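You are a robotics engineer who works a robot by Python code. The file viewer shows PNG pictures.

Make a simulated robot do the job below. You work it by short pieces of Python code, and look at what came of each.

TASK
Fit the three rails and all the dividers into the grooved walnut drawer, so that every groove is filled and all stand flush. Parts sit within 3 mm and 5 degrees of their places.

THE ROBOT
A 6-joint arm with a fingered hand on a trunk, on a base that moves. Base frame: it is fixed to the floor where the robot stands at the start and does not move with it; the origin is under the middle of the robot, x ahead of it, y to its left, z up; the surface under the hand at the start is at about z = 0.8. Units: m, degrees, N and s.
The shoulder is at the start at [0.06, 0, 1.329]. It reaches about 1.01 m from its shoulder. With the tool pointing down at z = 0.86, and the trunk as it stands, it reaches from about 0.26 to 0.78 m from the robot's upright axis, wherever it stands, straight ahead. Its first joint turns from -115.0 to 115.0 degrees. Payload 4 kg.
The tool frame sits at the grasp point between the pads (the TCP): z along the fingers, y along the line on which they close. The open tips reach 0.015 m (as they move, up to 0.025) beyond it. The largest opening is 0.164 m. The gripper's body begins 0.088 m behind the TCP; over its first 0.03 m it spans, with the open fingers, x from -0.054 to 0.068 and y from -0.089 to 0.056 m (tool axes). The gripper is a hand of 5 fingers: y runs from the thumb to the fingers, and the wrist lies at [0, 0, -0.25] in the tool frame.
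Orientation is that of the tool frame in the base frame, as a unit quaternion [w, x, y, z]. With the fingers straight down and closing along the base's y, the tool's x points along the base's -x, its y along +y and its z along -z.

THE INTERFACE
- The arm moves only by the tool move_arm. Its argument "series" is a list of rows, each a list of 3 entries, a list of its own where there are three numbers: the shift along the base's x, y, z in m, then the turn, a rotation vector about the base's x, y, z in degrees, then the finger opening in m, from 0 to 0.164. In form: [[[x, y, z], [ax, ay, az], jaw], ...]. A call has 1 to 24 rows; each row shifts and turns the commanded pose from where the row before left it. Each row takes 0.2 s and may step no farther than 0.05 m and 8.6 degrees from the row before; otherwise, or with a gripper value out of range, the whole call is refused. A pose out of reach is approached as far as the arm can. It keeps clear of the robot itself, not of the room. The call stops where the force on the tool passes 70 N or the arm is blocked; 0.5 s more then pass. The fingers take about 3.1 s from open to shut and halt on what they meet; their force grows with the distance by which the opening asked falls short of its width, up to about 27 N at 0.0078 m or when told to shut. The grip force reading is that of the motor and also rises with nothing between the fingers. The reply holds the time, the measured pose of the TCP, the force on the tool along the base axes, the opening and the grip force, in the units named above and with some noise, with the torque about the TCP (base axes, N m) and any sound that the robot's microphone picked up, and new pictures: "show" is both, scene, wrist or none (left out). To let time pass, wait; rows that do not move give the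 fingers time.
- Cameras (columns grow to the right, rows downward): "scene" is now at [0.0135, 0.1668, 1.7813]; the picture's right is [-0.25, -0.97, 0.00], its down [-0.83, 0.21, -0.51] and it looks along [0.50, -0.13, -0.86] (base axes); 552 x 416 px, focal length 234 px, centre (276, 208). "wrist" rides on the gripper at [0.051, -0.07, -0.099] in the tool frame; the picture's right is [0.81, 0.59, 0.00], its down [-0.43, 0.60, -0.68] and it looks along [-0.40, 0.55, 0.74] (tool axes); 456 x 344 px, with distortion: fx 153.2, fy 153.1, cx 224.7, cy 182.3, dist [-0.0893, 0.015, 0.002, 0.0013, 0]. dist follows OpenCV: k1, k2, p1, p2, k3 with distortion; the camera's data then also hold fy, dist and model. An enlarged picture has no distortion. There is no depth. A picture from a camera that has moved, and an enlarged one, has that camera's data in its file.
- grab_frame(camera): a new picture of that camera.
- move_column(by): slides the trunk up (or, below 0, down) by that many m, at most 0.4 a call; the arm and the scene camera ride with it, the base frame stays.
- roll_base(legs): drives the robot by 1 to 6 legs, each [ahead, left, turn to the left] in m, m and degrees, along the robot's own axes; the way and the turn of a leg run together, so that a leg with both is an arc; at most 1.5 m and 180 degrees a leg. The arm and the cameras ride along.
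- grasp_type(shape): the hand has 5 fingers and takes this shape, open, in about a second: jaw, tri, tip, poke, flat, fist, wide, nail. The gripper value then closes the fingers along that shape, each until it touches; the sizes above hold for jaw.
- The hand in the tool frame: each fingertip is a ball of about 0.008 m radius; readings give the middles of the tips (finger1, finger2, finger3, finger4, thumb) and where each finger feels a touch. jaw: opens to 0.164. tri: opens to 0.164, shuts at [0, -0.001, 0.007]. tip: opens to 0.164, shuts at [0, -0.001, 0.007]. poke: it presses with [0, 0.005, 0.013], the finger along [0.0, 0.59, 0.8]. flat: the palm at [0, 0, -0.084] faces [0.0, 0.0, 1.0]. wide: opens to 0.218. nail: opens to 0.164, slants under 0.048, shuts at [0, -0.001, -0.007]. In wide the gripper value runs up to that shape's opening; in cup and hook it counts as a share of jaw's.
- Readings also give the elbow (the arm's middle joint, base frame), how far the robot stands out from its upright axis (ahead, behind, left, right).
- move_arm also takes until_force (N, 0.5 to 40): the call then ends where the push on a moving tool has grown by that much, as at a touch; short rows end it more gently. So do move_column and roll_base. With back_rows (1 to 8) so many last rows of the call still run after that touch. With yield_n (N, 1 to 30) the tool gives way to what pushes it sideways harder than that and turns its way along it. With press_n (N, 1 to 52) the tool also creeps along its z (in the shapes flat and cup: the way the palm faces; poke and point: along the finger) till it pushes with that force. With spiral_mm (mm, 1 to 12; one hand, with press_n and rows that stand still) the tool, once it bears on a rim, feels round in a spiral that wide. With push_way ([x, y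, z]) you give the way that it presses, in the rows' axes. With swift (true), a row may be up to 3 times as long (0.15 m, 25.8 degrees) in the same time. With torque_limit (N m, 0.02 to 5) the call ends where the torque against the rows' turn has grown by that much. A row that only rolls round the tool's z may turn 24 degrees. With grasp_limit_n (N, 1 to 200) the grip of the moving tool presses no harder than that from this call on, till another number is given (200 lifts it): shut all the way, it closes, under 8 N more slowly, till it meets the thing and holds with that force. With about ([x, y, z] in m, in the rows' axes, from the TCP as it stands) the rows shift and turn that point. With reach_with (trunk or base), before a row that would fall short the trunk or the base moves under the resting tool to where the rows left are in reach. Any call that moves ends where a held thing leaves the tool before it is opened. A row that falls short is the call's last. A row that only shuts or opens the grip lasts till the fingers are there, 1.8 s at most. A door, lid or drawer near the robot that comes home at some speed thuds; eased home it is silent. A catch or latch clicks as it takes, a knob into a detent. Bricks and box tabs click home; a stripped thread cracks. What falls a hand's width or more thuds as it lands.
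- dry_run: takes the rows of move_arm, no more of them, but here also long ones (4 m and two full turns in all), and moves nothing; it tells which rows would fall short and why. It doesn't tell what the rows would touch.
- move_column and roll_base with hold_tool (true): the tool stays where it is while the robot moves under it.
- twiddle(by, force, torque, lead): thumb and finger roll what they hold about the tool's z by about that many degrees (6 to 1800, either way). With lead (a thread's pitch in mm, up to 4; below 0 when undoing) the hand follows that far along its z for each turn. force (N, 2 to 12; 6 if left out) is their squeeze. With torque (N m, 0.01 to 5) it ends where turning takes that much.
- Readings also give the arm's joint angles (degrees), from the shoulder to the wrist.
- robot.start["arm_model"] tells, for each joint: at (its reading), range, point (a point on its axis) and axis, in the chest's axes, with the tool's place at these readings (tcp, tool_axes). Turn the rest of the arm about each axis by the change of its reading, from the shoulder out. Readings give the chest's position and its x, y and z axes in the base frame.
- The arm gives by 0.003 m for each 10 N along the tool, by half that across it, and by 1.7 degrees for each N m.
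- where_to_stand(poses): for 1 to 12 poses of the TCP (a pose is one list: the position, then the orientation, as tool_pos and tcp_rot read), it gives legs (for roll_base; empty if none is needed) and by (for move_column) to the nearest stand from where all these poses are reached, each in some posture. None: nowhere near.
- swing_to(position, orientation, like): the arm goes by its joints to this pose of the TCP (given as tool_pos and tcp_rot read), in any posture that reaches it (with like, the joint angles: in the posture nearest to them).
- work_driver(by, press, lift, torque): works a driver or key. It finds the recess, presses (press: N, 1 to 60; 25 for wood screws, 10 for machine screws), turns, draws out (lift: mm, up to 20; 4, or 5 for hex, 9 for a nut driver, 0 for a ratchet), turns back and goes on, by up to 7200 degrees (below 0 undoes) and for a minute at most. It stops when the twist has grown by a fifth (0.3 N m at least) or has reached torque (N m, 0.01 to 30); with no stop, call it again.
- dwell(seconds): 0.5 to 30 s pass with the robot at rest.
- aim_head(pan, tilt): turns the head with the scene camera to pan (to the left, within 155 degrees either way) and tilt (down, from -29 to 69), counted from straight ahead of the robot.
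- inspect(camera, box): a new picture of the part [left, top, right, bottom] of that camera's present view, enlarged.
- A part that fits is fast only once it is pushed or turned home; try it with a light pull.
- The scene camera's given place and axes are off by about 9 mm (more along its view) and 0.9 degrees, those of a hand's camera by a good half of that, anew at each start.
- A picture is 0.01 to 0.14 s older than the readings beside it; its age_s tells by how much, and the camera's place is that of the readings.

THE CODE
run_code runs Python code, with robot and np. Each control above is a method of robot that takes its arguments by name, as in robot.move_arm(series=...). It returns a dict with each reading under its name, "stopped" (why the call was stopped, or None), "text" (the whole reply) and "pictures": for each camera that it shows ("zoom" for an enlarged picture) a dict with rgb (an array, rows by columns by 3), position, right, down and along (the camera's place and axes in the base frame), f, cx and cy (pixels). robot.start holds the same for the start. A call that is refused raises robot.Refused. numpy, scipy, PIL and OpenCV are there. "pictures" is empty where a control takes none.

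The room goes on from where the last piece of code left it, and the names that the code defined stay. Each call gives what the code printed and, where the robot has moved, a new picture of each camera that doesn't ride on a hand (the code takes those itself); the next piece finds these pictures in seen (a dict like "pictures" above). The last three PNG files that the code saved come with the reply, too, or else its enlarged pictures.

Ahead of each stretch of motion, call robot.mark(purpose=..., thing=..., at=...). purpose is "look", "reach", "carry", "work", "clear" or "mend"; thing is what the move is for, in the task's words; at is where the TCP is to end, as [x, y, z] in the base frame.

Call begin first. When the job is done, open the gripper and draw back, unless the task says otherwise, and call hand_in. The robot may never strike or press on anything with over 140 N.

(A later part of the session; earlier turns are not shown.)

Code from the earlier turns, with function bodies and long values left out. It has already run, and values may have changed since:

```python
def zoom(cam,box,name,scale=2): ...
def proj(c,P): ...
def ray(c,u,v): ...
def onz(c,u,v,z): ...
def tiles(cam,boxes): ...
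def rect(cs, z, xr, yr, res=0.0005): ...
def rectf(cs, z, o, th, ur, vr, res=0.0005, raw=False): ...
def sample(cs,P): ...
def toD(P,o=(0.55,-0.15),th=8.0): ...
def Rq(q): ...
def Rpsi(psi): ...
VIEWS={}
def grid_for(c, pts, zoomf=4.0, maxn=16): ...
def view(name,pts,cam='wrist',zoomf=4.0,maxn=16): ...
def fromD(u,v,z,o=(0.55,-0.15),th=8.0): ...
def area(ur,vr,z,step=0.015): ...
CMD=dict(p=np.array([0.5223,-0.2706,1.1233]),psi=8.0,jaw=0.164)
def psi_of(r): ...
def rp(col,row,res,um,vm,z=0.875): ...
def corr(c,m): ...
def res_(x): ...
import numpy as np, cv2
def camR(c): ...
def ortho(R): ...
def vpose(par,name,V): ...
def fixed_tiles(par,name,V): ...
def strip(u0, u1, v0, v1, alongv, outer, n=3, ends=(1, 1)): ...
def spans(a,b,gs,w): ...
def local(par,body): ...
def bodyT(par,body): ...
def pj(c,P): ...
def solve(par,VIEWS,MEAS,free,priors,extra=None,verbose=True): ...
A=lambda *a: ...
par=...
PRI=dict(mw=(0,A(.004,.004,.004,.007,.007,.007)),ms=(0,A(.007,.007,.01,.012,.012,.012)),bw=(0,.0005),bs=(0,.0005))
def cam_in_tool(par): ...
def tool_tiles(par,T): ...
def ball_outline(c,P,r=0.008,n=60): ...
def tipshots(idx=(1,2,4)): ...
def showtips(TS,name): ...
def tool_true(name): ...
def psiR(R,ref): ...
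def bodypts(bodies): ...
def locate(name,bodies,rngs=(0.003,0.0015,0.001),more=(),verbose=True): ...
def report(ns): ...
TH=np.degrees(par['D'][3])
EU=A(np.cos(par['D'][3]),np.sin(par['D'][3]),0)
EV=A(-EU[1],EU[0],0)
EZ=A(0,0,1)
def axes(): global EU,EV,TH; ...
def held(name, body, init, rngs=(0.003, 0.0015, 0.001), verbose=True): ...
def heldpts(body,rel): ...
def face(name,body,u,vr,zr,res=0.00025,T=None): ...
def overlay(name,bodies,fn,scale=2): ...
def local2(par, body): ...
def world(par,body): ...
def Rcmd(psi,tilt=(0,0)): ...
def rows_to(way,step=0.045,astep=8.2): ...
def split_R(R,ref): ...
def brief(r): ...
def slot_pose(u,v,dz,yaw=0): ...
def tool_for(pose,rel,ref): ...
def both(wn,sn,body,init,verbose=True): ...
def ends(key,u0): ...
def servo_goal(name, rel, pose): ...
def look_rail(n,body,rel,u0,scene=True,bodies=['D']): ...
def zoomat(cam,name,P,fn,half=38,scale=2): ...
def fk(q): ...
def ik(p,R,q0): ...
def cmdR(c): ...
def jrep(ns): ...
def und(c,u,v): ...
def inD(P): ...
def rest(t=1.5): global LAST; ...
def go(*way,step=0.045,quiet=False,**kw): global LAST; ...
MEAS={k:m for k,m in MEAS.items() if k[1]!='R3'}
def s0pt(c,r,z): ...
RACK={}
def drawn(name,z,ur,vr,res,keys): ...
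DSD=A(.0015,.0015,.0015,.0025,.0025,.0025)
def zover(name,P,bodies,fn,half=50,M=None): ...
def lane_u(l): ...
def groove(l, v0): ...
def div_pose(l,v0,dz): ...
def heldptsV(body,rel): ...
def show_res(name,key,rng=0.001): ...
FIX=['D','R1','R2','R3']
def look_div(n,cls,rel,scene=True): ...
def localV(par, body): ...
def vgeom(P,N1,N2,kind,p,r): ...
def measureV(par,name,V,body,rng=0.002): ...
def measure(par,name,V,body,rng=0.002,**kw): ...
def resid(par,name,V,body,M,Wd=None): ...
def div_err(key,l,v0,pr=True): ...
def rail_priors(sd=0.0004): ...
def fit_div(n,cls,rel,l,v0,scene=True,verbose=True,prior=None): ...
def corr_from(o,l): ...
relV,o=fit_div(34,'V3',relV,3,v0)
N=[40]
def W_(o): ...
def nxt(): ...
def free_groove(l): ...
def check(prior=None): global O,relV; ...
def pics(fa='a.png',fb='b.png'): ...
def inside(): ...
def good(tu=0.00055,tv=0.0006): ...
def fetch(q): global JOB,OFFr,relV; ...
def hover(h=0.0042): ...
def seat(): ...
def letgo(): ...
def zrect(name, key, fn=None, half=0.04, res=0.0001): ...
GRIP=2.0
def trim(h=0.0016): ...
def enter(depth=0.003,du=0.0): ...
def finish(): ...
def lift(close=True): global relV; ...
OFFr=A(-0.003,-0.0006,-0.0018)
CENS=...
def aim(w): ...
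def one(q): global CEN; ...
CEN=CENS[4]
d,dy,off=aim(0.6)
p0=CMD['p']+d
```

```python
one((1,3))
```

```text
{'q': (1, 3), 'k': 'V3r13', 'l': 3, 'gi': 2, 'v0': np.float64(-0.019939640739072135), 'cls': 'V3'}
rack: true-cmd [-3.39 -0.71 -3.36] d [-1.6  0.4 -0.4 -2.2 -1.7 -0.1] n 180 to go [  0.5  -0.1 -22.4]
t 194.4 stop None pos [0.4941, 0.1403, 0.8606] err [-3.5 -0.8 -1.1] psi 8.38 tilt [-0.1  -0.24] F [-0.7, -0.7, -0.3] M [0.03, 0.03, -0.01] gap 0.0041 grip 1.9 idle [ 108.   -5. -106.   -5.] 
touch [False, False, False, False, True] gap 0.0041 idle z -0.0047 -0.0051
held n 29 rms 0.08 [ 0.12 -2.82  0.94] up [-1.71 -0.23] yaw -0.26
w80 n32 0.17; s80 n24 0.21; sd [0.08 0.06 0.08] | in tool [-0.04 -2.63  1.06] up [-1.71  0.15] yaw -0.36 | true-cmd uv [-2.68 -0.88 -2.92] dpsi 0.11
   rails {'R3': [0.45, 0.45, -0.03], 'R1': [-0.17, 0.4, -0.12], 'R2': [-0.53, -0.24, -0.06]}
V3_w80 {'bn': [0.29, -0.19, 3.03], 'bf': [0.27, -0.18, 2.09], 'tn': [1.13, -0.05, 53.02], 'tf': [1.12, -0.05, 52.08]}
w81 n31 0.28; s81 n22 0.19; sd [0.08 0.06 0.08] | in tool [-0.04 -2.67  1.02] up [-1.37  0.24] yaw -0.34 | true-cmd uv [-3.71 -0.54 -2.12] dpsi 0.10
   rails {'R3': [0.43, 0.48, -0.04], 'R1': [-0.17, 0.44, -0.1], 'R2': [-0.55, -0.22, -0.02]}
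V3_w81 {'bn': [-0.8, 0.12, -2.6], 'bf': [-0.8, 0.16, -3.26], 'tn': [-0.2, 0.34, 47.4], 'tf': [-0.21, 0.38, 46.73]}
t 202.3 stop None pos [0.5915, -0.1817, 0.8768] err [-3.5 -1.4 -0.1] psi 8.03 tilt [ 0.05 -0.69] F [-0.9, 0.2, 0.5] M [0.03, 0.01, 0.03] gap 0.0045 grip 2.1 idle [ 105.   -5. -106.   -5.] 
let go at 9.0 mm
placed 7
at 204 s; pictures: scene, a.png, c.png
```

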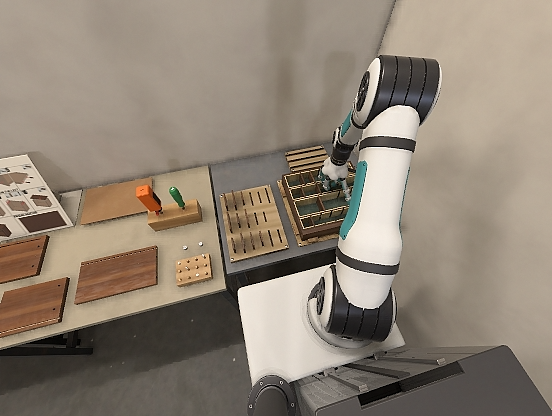

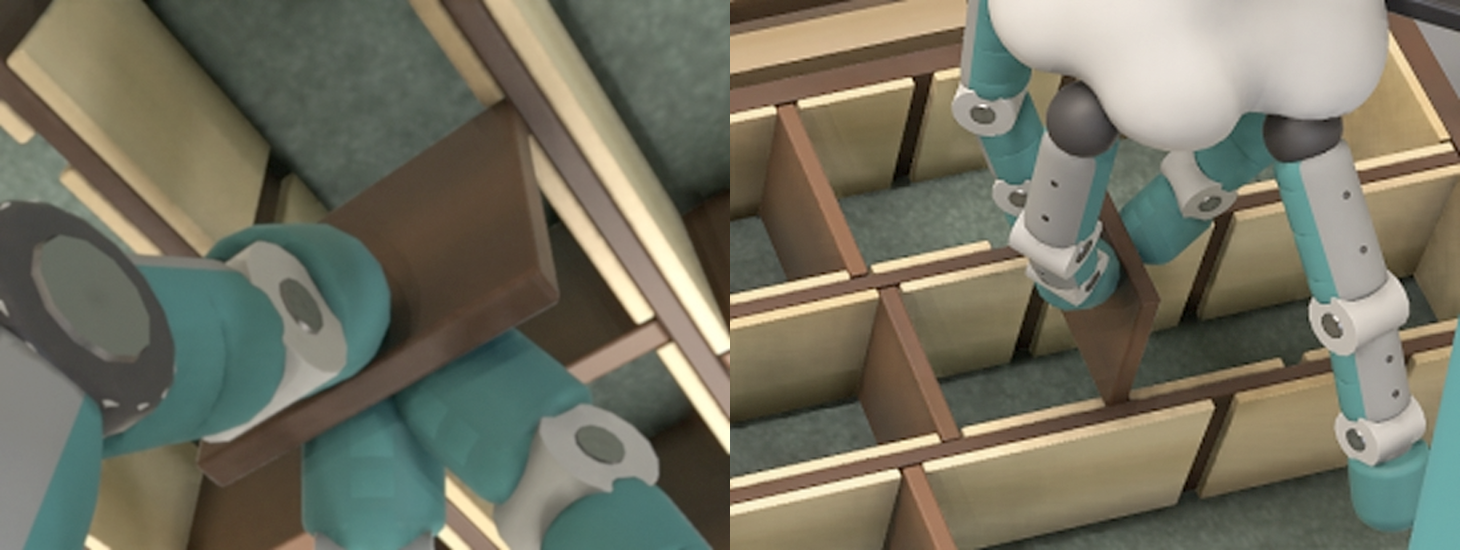

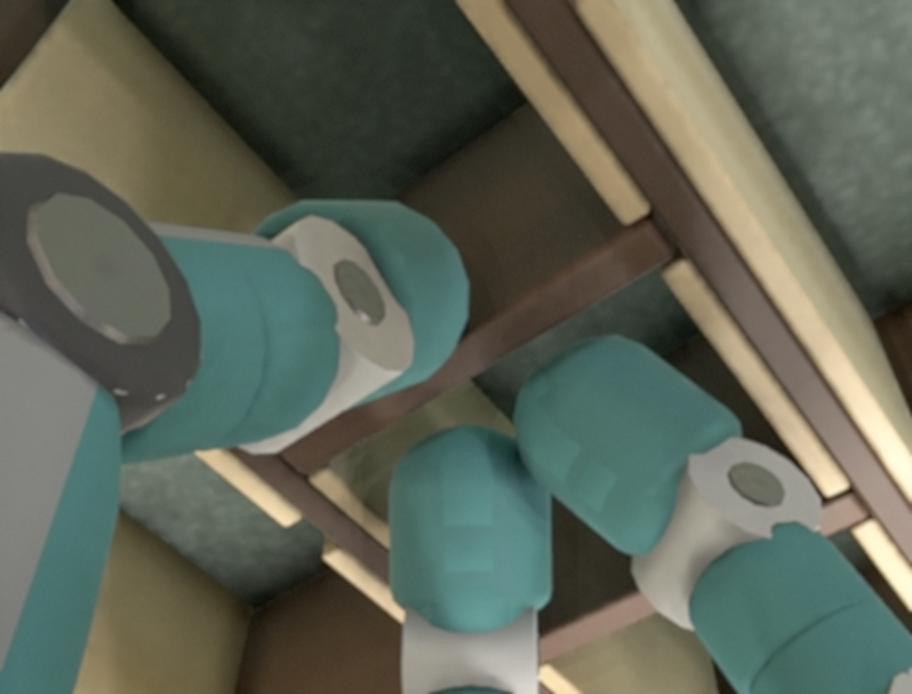

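```python
CENS[3]=A(-0.0029,-0.0007,-0.0018)
one((2,3))
```

```text
{'q': (2, 3), 'k': 'V1r23', 'l': 1, 'gi': 1, 'v0': np.float64(0.06387731409503547), 'cls': 'V1'}
rack: true-cmd [-2.61 -0.5  -0.7 ] d [ 1.2 -0.3  1.6 -3.5  2.8 -0.4] n 120 to go [ -0.4  -0.3 -25.5]
t 210.3 stop None pos [0.3951, 0.125, 0.8584] err [-3.2 -1.4 -0.7] psi 8.38 tilt [ 0.01 -0.11] F [0.0, -0.8, 0.8] M [-0.02, -0.01, -0.02] gap 0.0022 grip 2.0 idle [ 108.   -7. -109.   -7.] 
touch [False, True, False, False, True] gap 0.0019 idle z -0.0048 -0.0051
held n 31 rms 0.08 [ 0.76 -2.41 -0.07] up [ 1.06 -0.75] yaw 1.27
w85 n32 0.06; s85 n22 0.13; sd [0.06 0.07 0.1 ] | in tool [ 0.68 -2.16  0.36] up [ 1.34 -0.51] yaw 1.17 | true-cmd uv [-2.06 -0.29 -2.1 ] dpsi 0.24
   rails {'R3': [0.42, 0.47, -0.01], 'R1': [-0.2, 0.48, -0.05], 'R2': [-0.55, -0.17, 0.03]}
V1_w85 {'bn': [0.78, 0.21, 2.67], 'bf': [0.76, 0.31, 3.67], 'tn': [-0.31, -0.18, 52.66], 'tf': [-0.33, -0.08, 53.66]}
w86 n33 0.12; s86 n24 0.15; sd [0.06 0.07 0.1 ] | in tool [ 0.71 -2.15  0.39] up [ 1.45 -0.49] yaw 1.14 | true-cmd uv [-2.01 -1.01 -1.25] dpsi 0.23
   rails {'R3': [0.43, 0.44, -0.02], 'R1': [-0.18, 0.5, -0.02], 'R2': [-0.54, -0.18, 0.08]}
V1_w86 {'bn': [0.32, -0.6, 2.07], 'bf': [0.31, -0.5, 3.16], 'tn': [-0.86, -0.97, 52.06], 'tf': [-0.88, -0.87, 53.14]}
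w87 n30 0.14; s87 n20 0.22; sd [0.06 0.07 0.1 ] | in tool [ 0.64 -2.12  0.4 ] up [ 1.15 -0.42] yaw 1.30 | true-cmd uv [-2.21 -0.83 -2.19] dpsi 0.24
   rails {'R3': [0.41, 0.44, 0.02], 'R1': [-0.17, 0.49, -0.04], 'R2': [-0.53, -0.19, 0.06]}
V1_w87 {'bn': [-0.21, -0.28, -5.2], 'bf': [-0.22, -0.05, -4.38], 'tn': [-1.11, -0.59, 44.79], 'tf': [-1.13, -0.36, 45.62]}
t 218.8 stop None pos [0.44, -0.1201, 0.8791] err [-3.  -1.8 -0.8] psi 8.02 tilt [-0.12  0.11] F [0.1, -0.1, -0.4] M [0.01, -0.03, -0.02] gap 0.0019 grip 2.4 idle [ 107.   -5. -105.   -5.] 
let go at 12.0 mm
placed 8
at 220 s; pictures: scene, a.png, c.png
```

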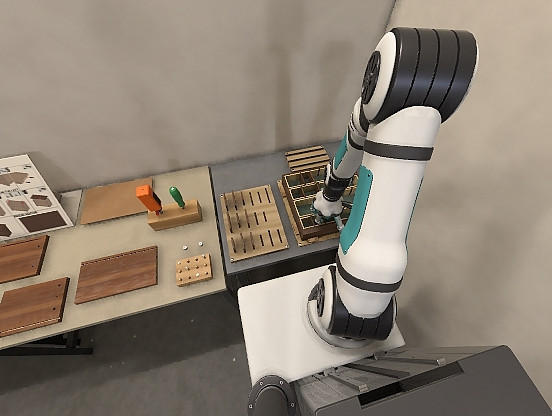

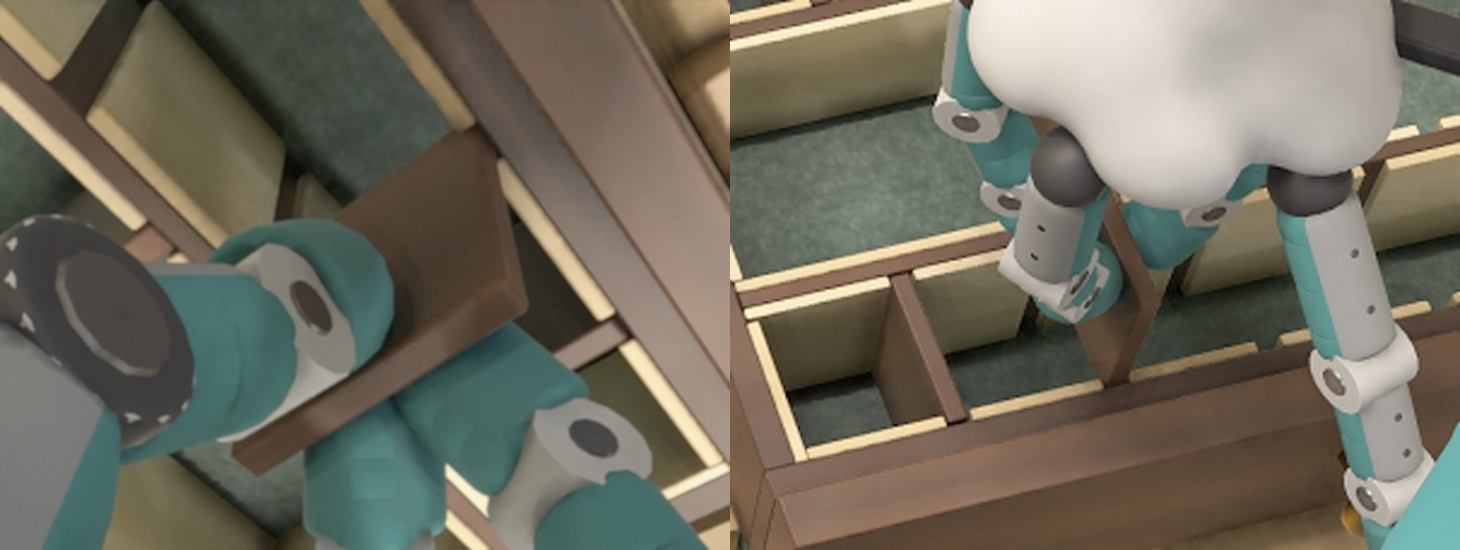

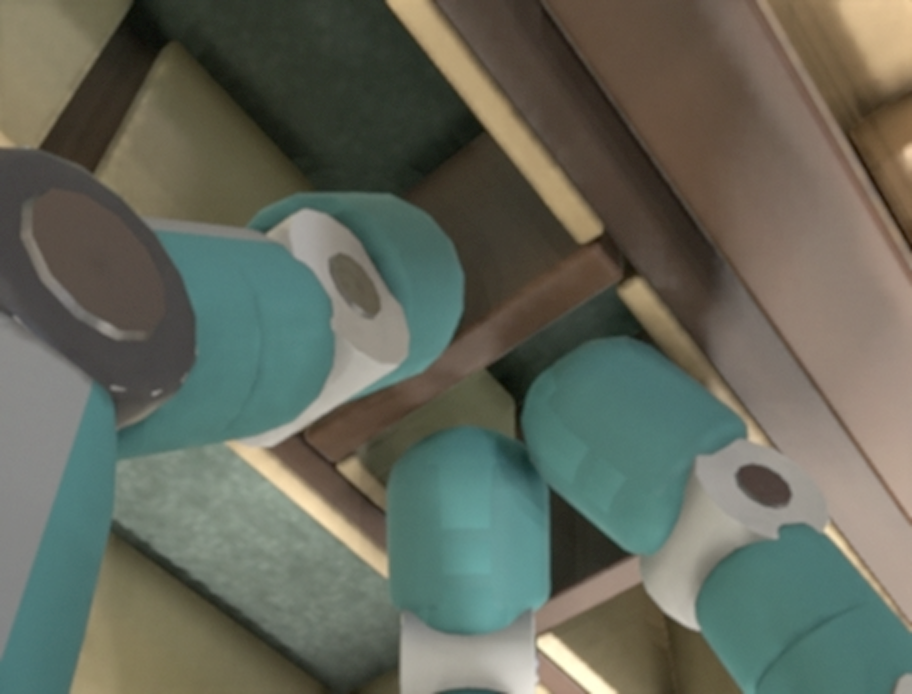

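```python
CENS[1]=A(-0.0023,-0.0006,-0.0017)
def finish():
    if not good(0.0007,0.00055): trim()
    if not good(0.0008,0.0007): trim()
    if not good(0.0008,0.0007): pics(); print('NOT LINED UP'); return False
    enter(); pics()
    if not inside(): print('NOT IN'); return False
    return seat()
one((0,2))
```

```text
{'q': (0, 2), 'k': 'V1r02', 'l': 1, 'gi': 2, 'v0': np.float64(0.01997044748736559), 'cls': 'V1'}
rack: true-cmd [-3.84 -0.51 -2.92] d [-1.2 -0.3  0.3 -2.8 -1.8  1.7] n 84 to go [  0.9  -0.2 -22.9]
t 226.4 stop None pos [0.5877, 0.1889, 0.8595] err [-3.9 -2.3 -1.8] psi 8.38 tilt [ 0.01 -0.11] F [-0.1, 0.3, 0.3] M [0.03, 0.03, -0.01] gap 0.0004 grip 2.1 idle [ 112.  -10. -112.  -11.] 
touch [False, True, False, False, True] gap 0.0015 idle z -0.0051 -0.0047
held n 34 rms 0.07 [ 0.03 -3.03  0.61] up [-0.74 -1.69] yaw 1.35
w91 n32 0.08; s91 n23 0.10; sd [0.05 0.07 0.09] | in tool [-0.19 -2.99  0.69] up [-0.74 -1.4 ] yaw 1.25 | true-cmd uv [-0.44 -1.49 -1.95] dpsi -0.03
   rails {'R3': [0.37, 0.47, -0.02], 'R1': [-0.24, 0.49, -0.12], 'R2': [-0.59, -0.2, -0.05]}
V1_w91 {'bn': [2.27, -0.89, 3.97], 'bf': [2.27, -1.02, 3.76], 'tn': [2.5, -1.76, 53.96], 'tf': [2.5, -1.9, 53.76]}
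w92 n31 0.10; s92 n22 0.14; sd [0.06 0.07 0.09] | in tool [-0.13 -2.95  0.78] up [-0.5  -1.41] yaw 1.31 | true-cmd uv [-2.23 -0.86 -1.92] dpsi -0.02
   rails {'R3': [0.39, 0.46, -0.08], 'R1': [-0.25, 0.47, -0.12], 'R2': [-0.58, -0.21, -0.05]}
V1_w92 {'bn': [-0.77, 0.03, 1.53], 'bf': [-0.77, -0.04, 1.5], 'tn': [-0.73, -0.87, 51.52], 'tf': [-0.73, -0.94, 51.49]}
w93 n31 0.05; s93 n21 0.19; sd [0.06 0.07 0.09] | in tool [-0.13 -2.99  0.73] up [-0.58 -1.48] yaw 1.34 | true-cmd uv [-1.98 -1.21 -2.06] dpsi -0.03
   rails {'R3': [0.4, 0.44, -0.08], 'R1': [-0.22, 0.49, -0.11], 'R2': [-0.57, -0.23, -0.04]}
V1_w93 {'bn': [0.18, -0.45, -3.35], 'bf': [0.17, -0.5, -3.46], 'tn': [0.3, -1.41, 46.64], 'tf': [0.3, -1.45, 46.53]}
t 235.9 stop None pos [0.4462, -0.1636, 0.8785] err [-2.5 -2.7 -1.3] psi 7.57 tilt [-0.32 -0.37] F [-0.2, -0.2, -0.1] M [-0.01, 0.0, -0.03] gap 0.0015 grip 2.2 idle [ 106.   -5. -106.   -5.] 
let go at 12.0 mm
placed 9
at 237 s; pictures: scene, a.png, c.png
```

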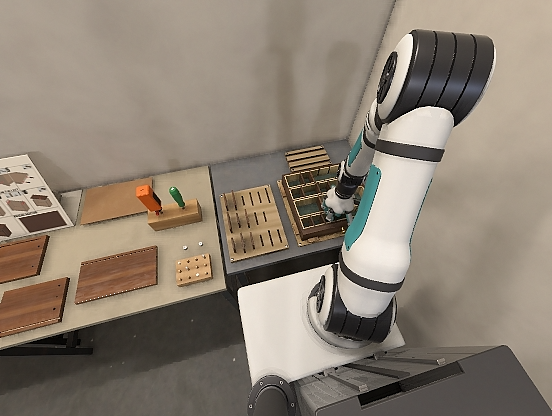

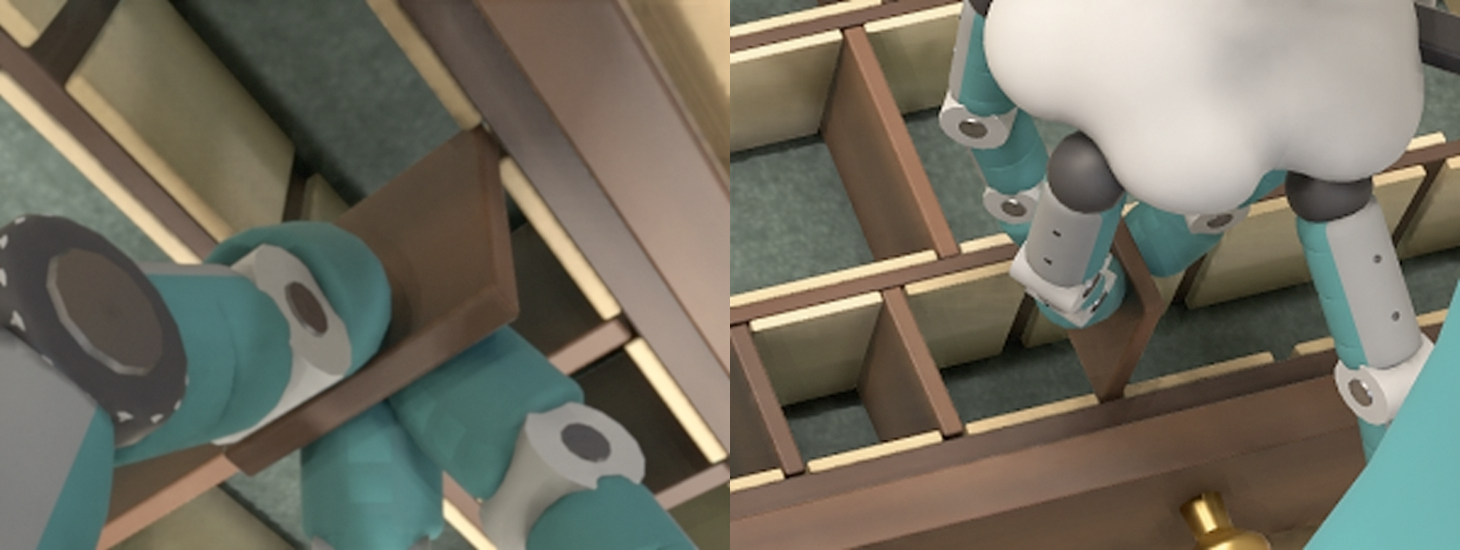

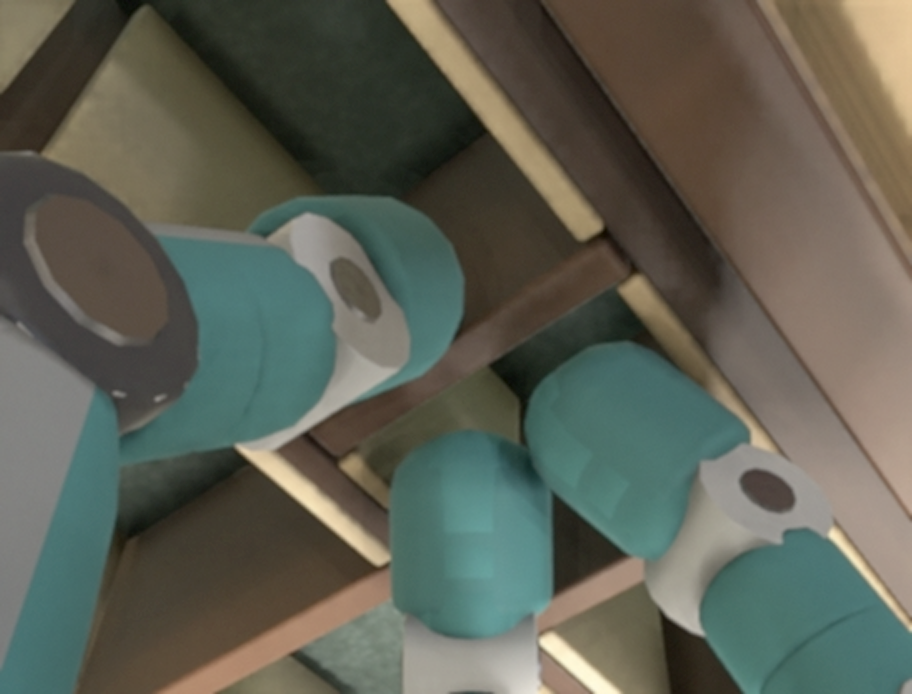

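```python
GOFF=0.0021
def fetch(q):
    global relV,JOB,OFFr
    k=RACK[q]; l=int(k[1]); gi=free_groove(l); JOB=dict(q=q,k=k,l=l,gi=gi,v0=par['g%d'%l][gi],cls=k[:2]); print(JOB)
    gV=par[k][:3]+GOFF*EV+0.0003*EZ
    robot.mark(purpose='reach',thing='divider',at=list(map(float,gV)))
    hov=gV+0.024*EZ-W_(OFFr); up=CMD['p'].copy(); up[2]=par['D'][2]+0.032; dirn=(hov-up)*A(1,1,0); dirn/=np.linalg.norm(dirn)
    r=go(dict(p=up,step=0.015),dict(p=hov+0.014*EZ-0.025*dirn,psi=TH,tilt=(0,0),jaw=0.019),dict(p=hov,n=2),quiet=True); assert not r['stopped'],r['text']
    rest(0.6); n='w%d'%nxt()
    near=[kk for kk in RACK.values() if np.linalg.norm(par[kk][:3]-gV)<0.13]
    wp=bodypts(FIX); wp=wp[np.linalg.norm((wp-gV)[:,:2],axis=1)<0.19]
    view(n,np.vstack([bodypts(near),wp]),zoomf=3.0,maxn=7); VIEWS[n]['cmd']=dict(CMD)
    global DSD
    keep=DSD; DSD=A(.001,.001,.0007,.002,.002,.002)
    p,R=locate(n,near+(FIX if len(wp)>20 else []),rngs=(0.003,0.0015,0.001),verbose=False); DSD=keep
    off=inD(p)-inD(CMD['p']); d=gV-p; print('rack: true-cmd',np.round(off*1e3,2),'d',np.round(par['d_'+n]*1e3,1),'n',sum(len(m) for kk,m in MEAS.items() if kk[0]==n),'to go',np.round((inD(gV)-inD(p))*1e3,1))
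    assert np.abs(d[:2]).max()<0.005 and abs(d[2]+0.024)<0.003
    OFFr=0.7*OFFr+0.3*off
    tgt=CMD['p']+d*A(0.6,0.6,0)+(-0.024+0.6*(d[2]+0.024))*EZ
    r=go(dict(p=CMD['p']+(tgt-CMD['p'])*A(1,1,0.3)),dict(p=tgt,step=0.006),until_force=4,quiet=True); assert not r['stopped'],r['text']
    lift()
one((1,2))
```

```text
{'q': (1, 2), 'k': 'V4r12', 'l': 4, 'gi': 2, 'v0': np.float64(-0.007931917861619196), 'cls': 'V4'}
rack: true-cmd [-2.89  0.1  -0.16] d [-0.8  0.4  0.3 -0.6 -0.9 -0.6] n 124 to go [ -0.3  -0.7 -26. ]
t 243.6 stop None pos [0.4898, 0.1754, 0.8578] err [-2.4 -1.5 -1.2] psi 8.26 tilt [ 0.13 -0.22] F [-0.6, -0.1, -0.5] M [-0.01, 0.04, -0.01] gap 0.0 grip 1.7 idle [ 109.   -6. -112.  -10.] 
touch [False, True, False, False, True] gap 0.0019 idle z -0.0051 -0.0051
held n 35 rms 0.11 [ 0.31 -2.06 -1.8 ] up [ 0.05 -0.39] yaw 0.90
w97 n33 0.11; s97 n24 0.20; sd [0.1  0.08 0.08] | in tool [ 0.12 -1.96 -1.68] up [-0.04 -0.12] yaw 0.74 | true-cmd uv [-2.7  -1.04 -2.54] dpsi 0.27
   rails {'R3': [0.46, 0.4, -0.1], 'R1': [-0.13, 0.46, -0.07], 'R2': [-0.53, -0.27, 0.0]}
V4_w97 {'bn': [0.74, -0.17, 3.77], 'bf': [0.74, -0.1, 3.9], 'tn': [0.64, -0.5, 53.76], 'tf': [0.64, -0.43, 53.9]}
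w98 n33 0.14; s98 n25 0.16; sd [0.1  0.07 0.08] | in tool [ 0.12 -1.97 -1.7 ] up [-0.11 -0.15] yaw 0.79 | true-cmd uv [-1.38 -0.73 -1.49] dpsi 0.26
   rails {'R3': [0.48, 0.36, -0.1], 'R1': [-0.11, 0.43, -0.07], 'R2': [-0.54, -0.27, -0.01]}
V4_w98 {'bn': [1.52, 0.08, 2.57], 'bf': [1.51, 0.21, 2.65], 'tn': [1.46, -0.29, 52.57], 'tf': [1.46, -0.17, 52.65]}
w99 n32 0.09; s99 n22 0.12; sd [0.1  0.07 0.08] | in tool [ 0.13 -1.97 -1.68] up [-0.01 -0.14] yaw 0.74 | true-cmd uv [-1.63 -0.2  -1.86] dpsi 0.27
   rails {'R3': [0.51, 0.38, -0.11], 'R1': [-0.1, 0.44, -0.06], 'R2': [-0.52, -0.28, 0.01]}
V4_w99 {'bn': [0.69, 0.54, 1.57], 'bf': [0.69, 0.61, 1.76], 'tn': [0.55, 0.18, 51.57], 'tf': [0.55, 0.25, 51.76]}
w100 n34 0.12; s100 n21 0.23; sd [0.1  0.08 0.09] | in tool [ 0.21 -2.06 -1.88] up [ 0.22 -0.2 ] yaw 0.76 | true-cmd uv [-1.8  -0.13 -0.76] dpsi 0.25
   rails {'R3': [0.57, 0.32, -0.11], 'R1': [-0.04, 0.41, -0.05], 'R2': [-0.53, -0.27, -0.02]}
V4_w100 {'bn': [0.64, 0.35, -2.43], 'bf': [0.64, 0.42, -1.79], 'tn': [0.17, -0.06, 47.57], 'tf': [0.17, 0.01, 48.2]}
t 253.8 stop None pos [0.6582, -0.1622, 0.8741] err [-0.6 -2.  -0.6] psi 7.91 tilt [ 0.24 -0.1 ] F [-0.3, 1.2, 0.3] M [0.03, 0.01, -0.02] gap 0.002 grip 1.7 idle [ 105.   -5. -105.   -6.] 
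let go at 8.1 mm
placed 10
at 255 s; pictures: scene, a.png, c.png
```

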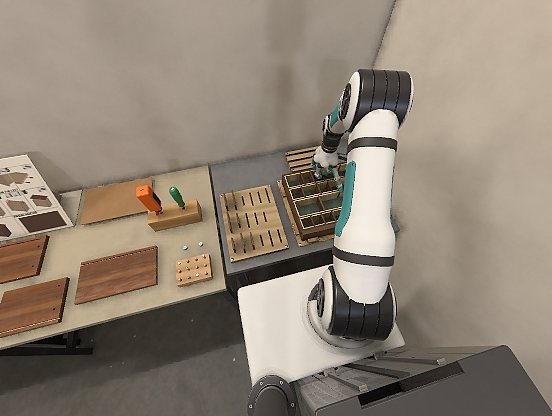

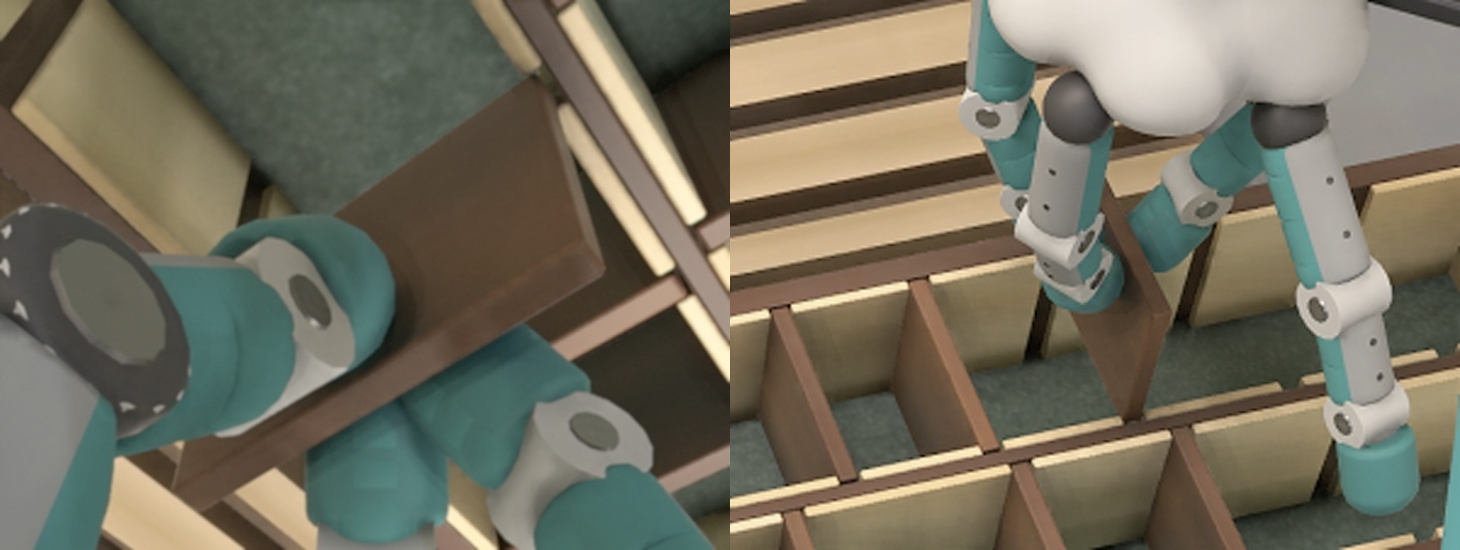

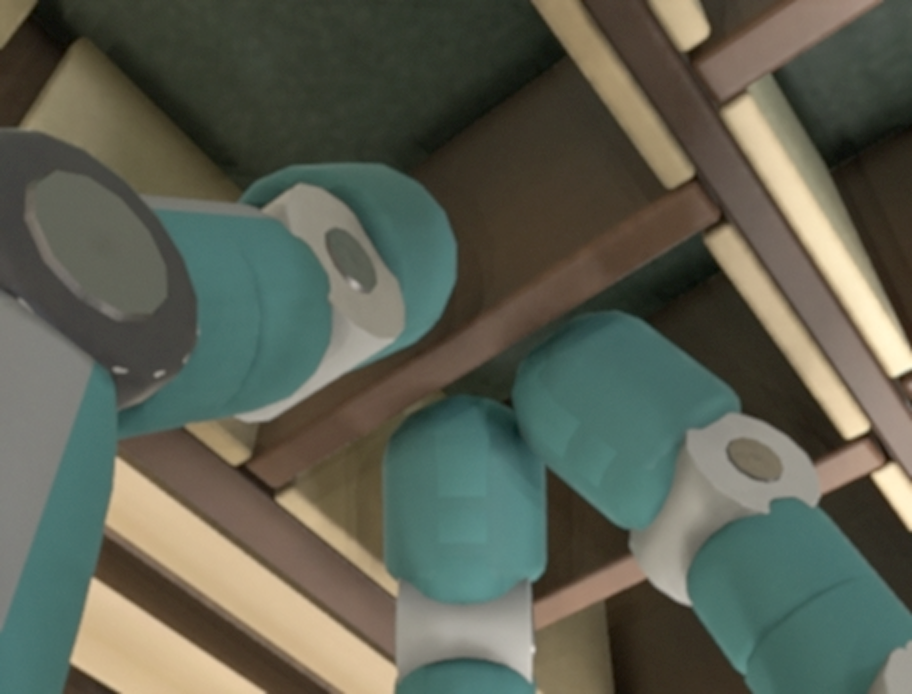

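```python
CENS[4]=A(-0.0025,-0.0006,-0.002)
one((2,2))
```

```text
{'q': (2, 2), 'k': 'V3r22', 'l': 3, 'gi': 3, 'v0': np.float64(-0.07481755468775327), 'cls': 'V3'}
rack: true-cmd [-1.57  0.01 -1.05] d [-2.   0.3 -0.2 -1.  -0.  -1.2] n 104 to go [ -1.5  -0.4 -24.5]
t 261.6 stop None pos [0.3901, 0.1615, 0.8588] err [-2.3 -0.7 -0.5] psi 8.38 tilt [ 0.13 -0.22] F [-0.7, 0.5, 0.1] M [-0.01, 0.01, 0.02] gap 0.0041 grip 2.1 idle [ 112.  -10. -109.   -7.] 
touch [False, True, True, False, True] gap 0.0043 idle z -0.0047 -0.005
held n 35 rms 0.06 [ 0.52 -2.02 -0.84] up [-2.18  0.09] yaw 1.49
w104 n34 0.06; s104 n25 0.15; sd [0.08 0.06 0.07] | in tool [ 0.31 -1.74 -0.46] up [-0.8   0.48] yaw 0.18 | true-cmd uv [-2.53 -1.45 -0.82] dpsi 0.26
   rails {'R3': [0.42, 0.49, -0.09], 'R1': [-0.18, 0.48, -0.15], 'R2': [-0.51, -0.32, -0.05]}
V3_w104 {'bn': [2.13, -0.31, 4.56], 'bf': [2.1, -1.2, 5.02], 'tn': [1.72, -0.03, 54.56], 'tf': [1.7, -0.92, 55.02]}
w105 n34 0.09; s105 n23 0.16; sd [0.08 0.06 0.07] | in tool [ 0.34 -1.74 -0.5 ] up [-0.78  0.47] yaw 0.33 | true-cmd uv [-1.66 -1.31 -0.36] dpsi -0.15
   rails {'R3': [0.43, 0.48, -0.11], 'R1': [-0.17, 0.48, -0.19], 'R2': [-0.52, -0.33, -0.06]}
V3_w105 {'bn': [1.0, -0.31, 2.61], 'bf': [0.99, -0.56, 3.02], 'tn': [0.64, -0.06, 52.61], 'tf': [0.62, -0.3, 53.02]}
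w106 n33 0.08; s106 n25 0.17; sd [0.08 0.06 0.07] | in tool [ 0.31 -1.71 -0.45] up [-0.82  0.49] yaw 0.28 | true-cmd uv [-1.24 -1.25 -0.04] dpsi -0.16
   rails {'R3': [0.43, 0.49, -0.11], 'R1': [-0.17, 0.48, -0.19], 'R2': [-0.52, -0.33, -0.06]}
V3_w106 {'bn': [1.02, -0.28, 2.6], 'bf': [1.01, -0.58, 2.99], 'tn': [0.68, -0.0, 52.6], 'tf': [0.67, -0.3, 52.99]}
NOT LINED UP
at 269 s; pictures: scene, a.png
```

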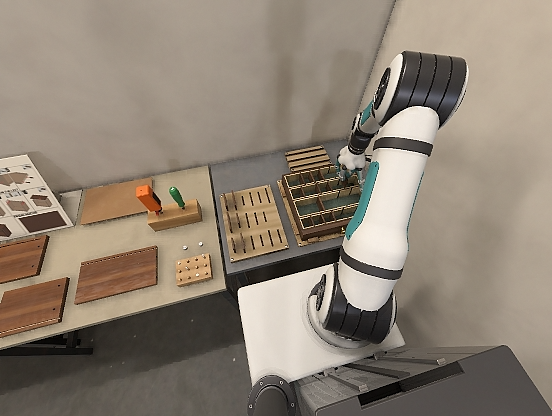

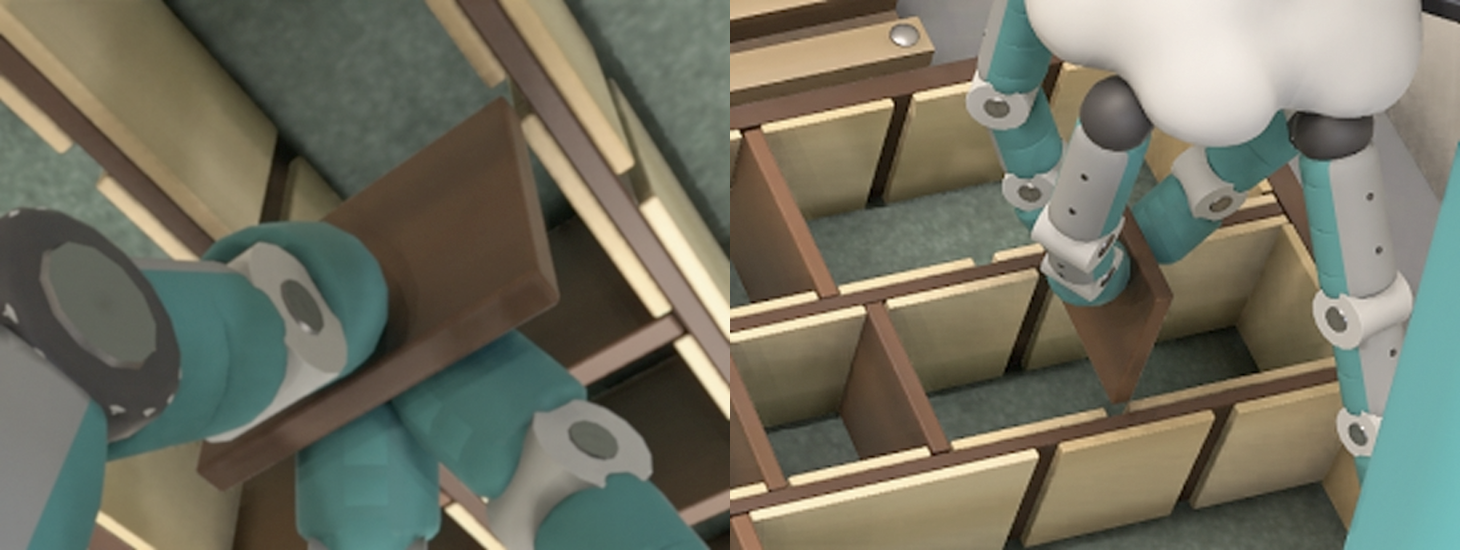

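```python
enter(du=0.0001); pics()
if inside(): seat()
```

```text
w107 n35 0.21; s107 n24 0.27; sd [0.08 0.06 0.07] | in tool [ 0.28 -1.7  -0.48] up [-1.51  0.49] yaw 0.48 | true-cmd uv [-1.29 -1.16 -0.13] dpsi -0.15
   rails {'R3': [0.41, 0.48, -0.06], 'R1': [-0.21, 0.47, -0.13], 'R2': [-0.57, -0.3, -0.07]}
V3_w107 {'bn': [0.12, -0.11, -3.41], 'bf': [0.11, -0.25, -3.7], 'tn': [0.38, 0.11, 46.59], 'tf': [0.38, -0.03, 46.3]}
t 272.1 stop None pos [0.6002, -0.2386, 0.8765] err [-1.  -3.3  0. ] psi 6.88 tilt [ 0.41 -1.01] F [1.0, 0.4, -0.2] M [0.0, 0.0, 0.01] gap 0.0044 grip 2.0 idle [ 106.   -4. -106.   -5.] 
let go at 10.6 mm
placed 11
at 274 s; pictures: scene, a.png, c.png
```

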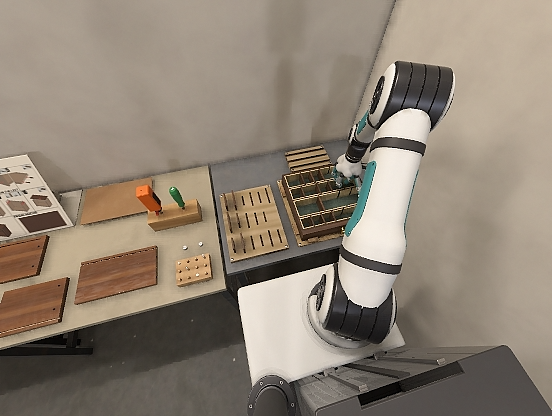

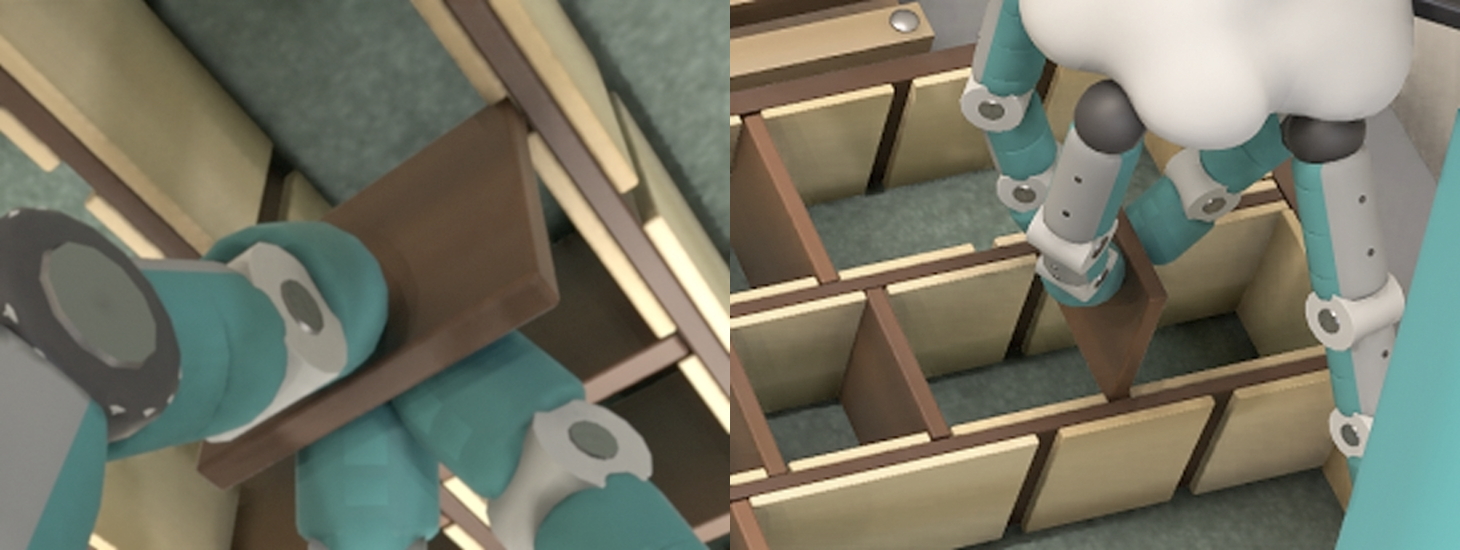

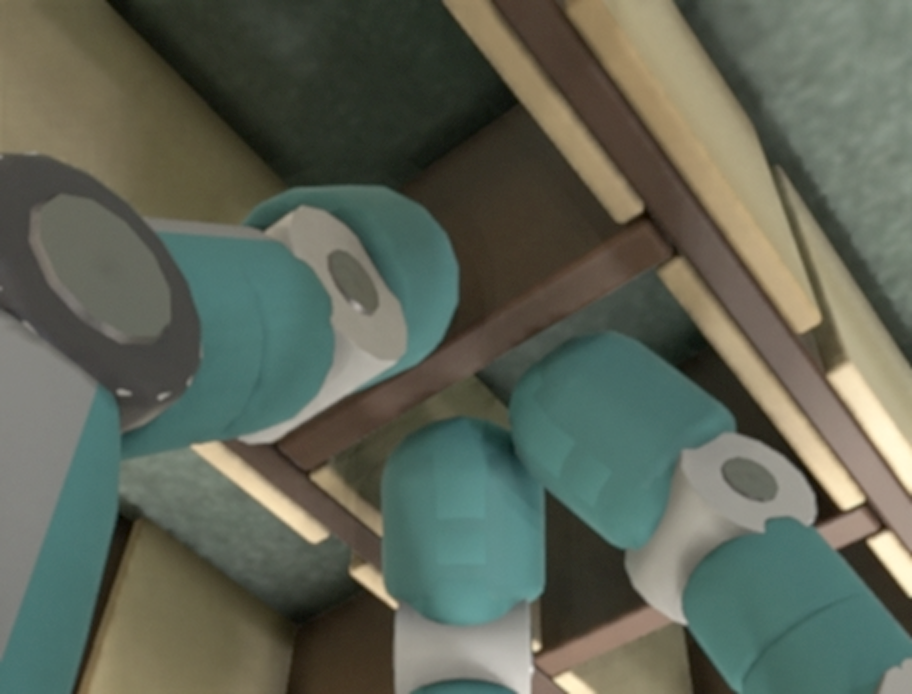

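```python
for l in CENS: CENS[l]=A(-0.0019,-0.0009,-0.0012)
def aim(w):
    m,dy=corr_from(O,JOB['l']); n='w%d'%N[0]; off=inD(tool_true(n)[0])-inD(VIEWS[n]['cmd']['p'])
    d=-m+A(0.4*w,0.85*w,0)*(off-CEN); return d[0]*EU+d[1]*EV,dy,off
one((0,1))
```

```text
{'q': (0, 1), 'k': 'V2r01', 'l': 2, 'gi': 1, 'v0': np.float64(-0.04987579948449125), 'cls': 'V2'}
rack: true-cmd [-1.26 -1.48 -0.4 ] d [-0.9 -0.1  0.5 -2.8 -2.7 -0.7] n 70 to go [ -1.4   1.2 -25. ]
t 280.9 stop None pos [0.5828, 0.2253, 0.8592] err [-1.8 -2.3  0.4] psi 8.26 tilt [ 0.13 -0.22] F [0.1, -0.1, 0.7] M [0.02, -0.02, 0.01] gap 0.0027 grip 2.0 idle [ 109.   -8. -109.   -8.] 
touch [False, False, True, False, True] gap 0.0034 idle z -0.0046 -0.0036
held n 35 rms 0.15 [ 1.05 -2.55  0.51] up [-0.92 -1.4 ] yaw -0.01
w111 n34 0.10; s111 n24 0.20; sd [0.06 0.06 0.08] | in tool [ 0.88 -2.76  0.24] up [-0.93 -1.33] yaw -0.05 | true-cmd uv [-0.1  -1.81  0.19] dpsi 0.03
   rails {'R3': [0.38, 0.49, -0.04], 'R1': [-0.21, 0.44, -0.14], 'R2': [-0.59, -0.38, -0.12]}
V2_w111 {'bn': [2.21, -1.04, 6.12], 'bf': [2.21, -1.0, 5.56], 'tn': [2.57, -1.99, 56.11], 'tf': [2.56, -1.95, 55.55]}
w112 n35 0.09; s112 n25 0.17; sd [0.06 0.06 0.08] | in tool [ 0.87 -2.71  0.27] up [-0.9  -1.29] yaw -0.01 | true-cmd uv [ 0.66 -1.42  0.58] dpsi 0.03
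   rails {'R3': [0.39, 0.49, -0.04], 'R1': [-0.19, 0.43, -0.12], 'R2': [-0.58, -0.35, -0.12]}
V2_w112 {'bn': [1.36, -0.26, 3.2], 'bf': [1.35, -0.16, 2.67], 'tn': [1.7, -1.18, 53.19], 'tf': [1.69, -1.08, 52.66]}
w113 n34 0.14; s113 n25 0.10; sd [0.06 0.06 0.09] | in tool [ 0.84 -2.67  0.28] up [-0.97 -1.23] yaw 0.00 | true-cmd uv [-0.43 -1.76  0.57] dpsi 0.03
   rails {'R3': [0.38, 0.49, -0.01], 'R1': [-0.19, 0.45, -0.12], 'R2': [-0.59, -0.36, -0.13]}
V2_w113 {'bn': [-0.29, -0.78, 3.04], 'bf': [-0.29, -0.68, 2.44], 'tn': [0.1, -1.63, 53.03], 'tf': [0.1, -1.54, 52.43]}
NOT LINED UP
at 289 s; pictures: scene, a.png
```

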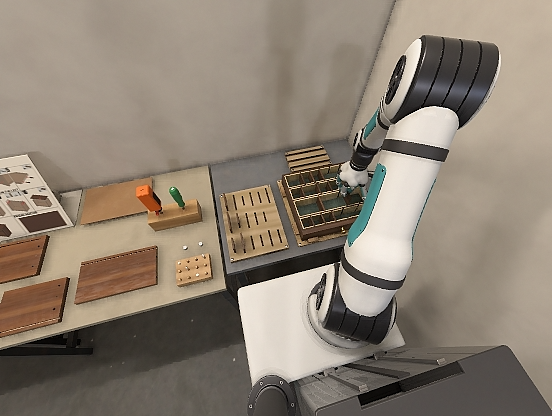

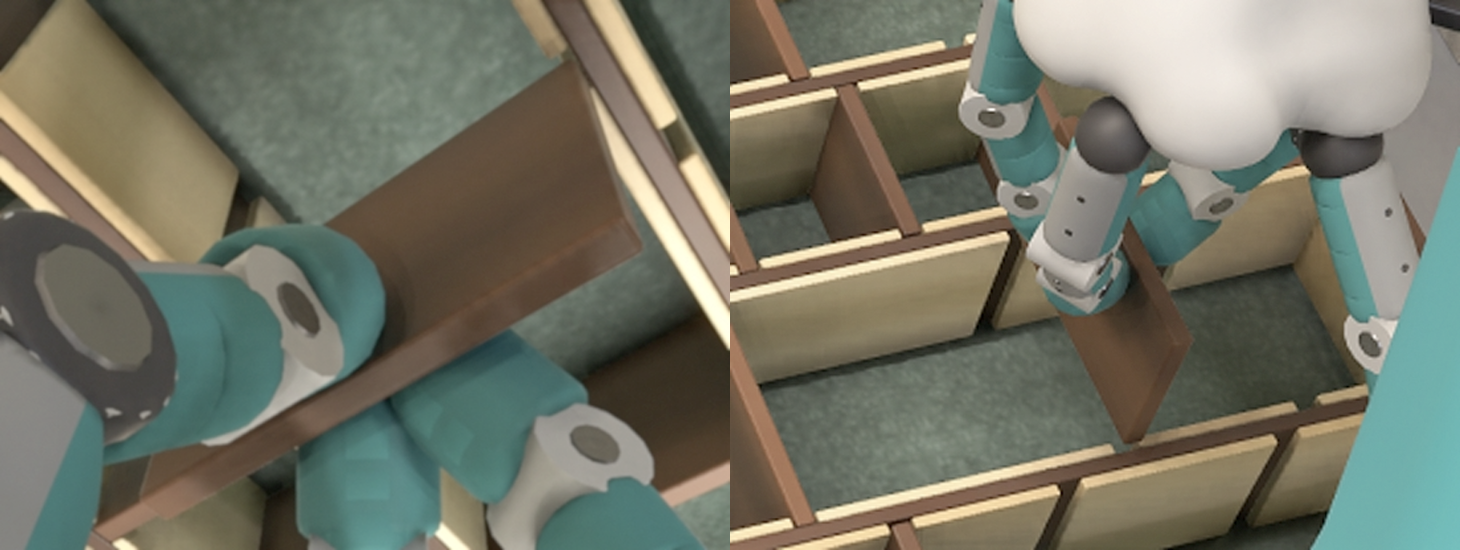

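```python
CEN=A(-0.0003,-0.0015,0.0005)
enter(); pics()
if inside(): seat()
```

```text
w114 n34 0.18; s114 n20 0.22; sd [0.06 0.06 0.08] | in tool [ 0.83 -2.73  0.31] up [-0.8  -1.32] yaw -0.16 | true-cmd uv [-0.81 -1.69 -0.08] dpsi 0.03
   rails {'R3': [0.39, 0.49, -0.0], 'R1': [-0.21, 0.43, -0.14], 'R2': [-0.59, -0.36, -0.11]}
V2_w114 {'bn': [-0.25, 0.05, -4.08], 'bf': [-0.25, -0.06, -4.48], 'tn': [0.0, -0.93, 45.91], 'tf': [0.0, -1.03, 45.51]}
t 292.8 stop None pos [0.523, -0.2225, 0.876] err [-2.6 -2.9  1.5] psi 8.38 tilt [-0.2  -0.36] F [0.5, -0.7, 0.0] M [-0.03, -0.01, 0.01] gap 0.0034 grip 1.7 idle [ 106.   -5. -104.   -6.] 
let go at 8.7 mm
placed 12
at 294 s; pictures: scene, a.png, c.png
```

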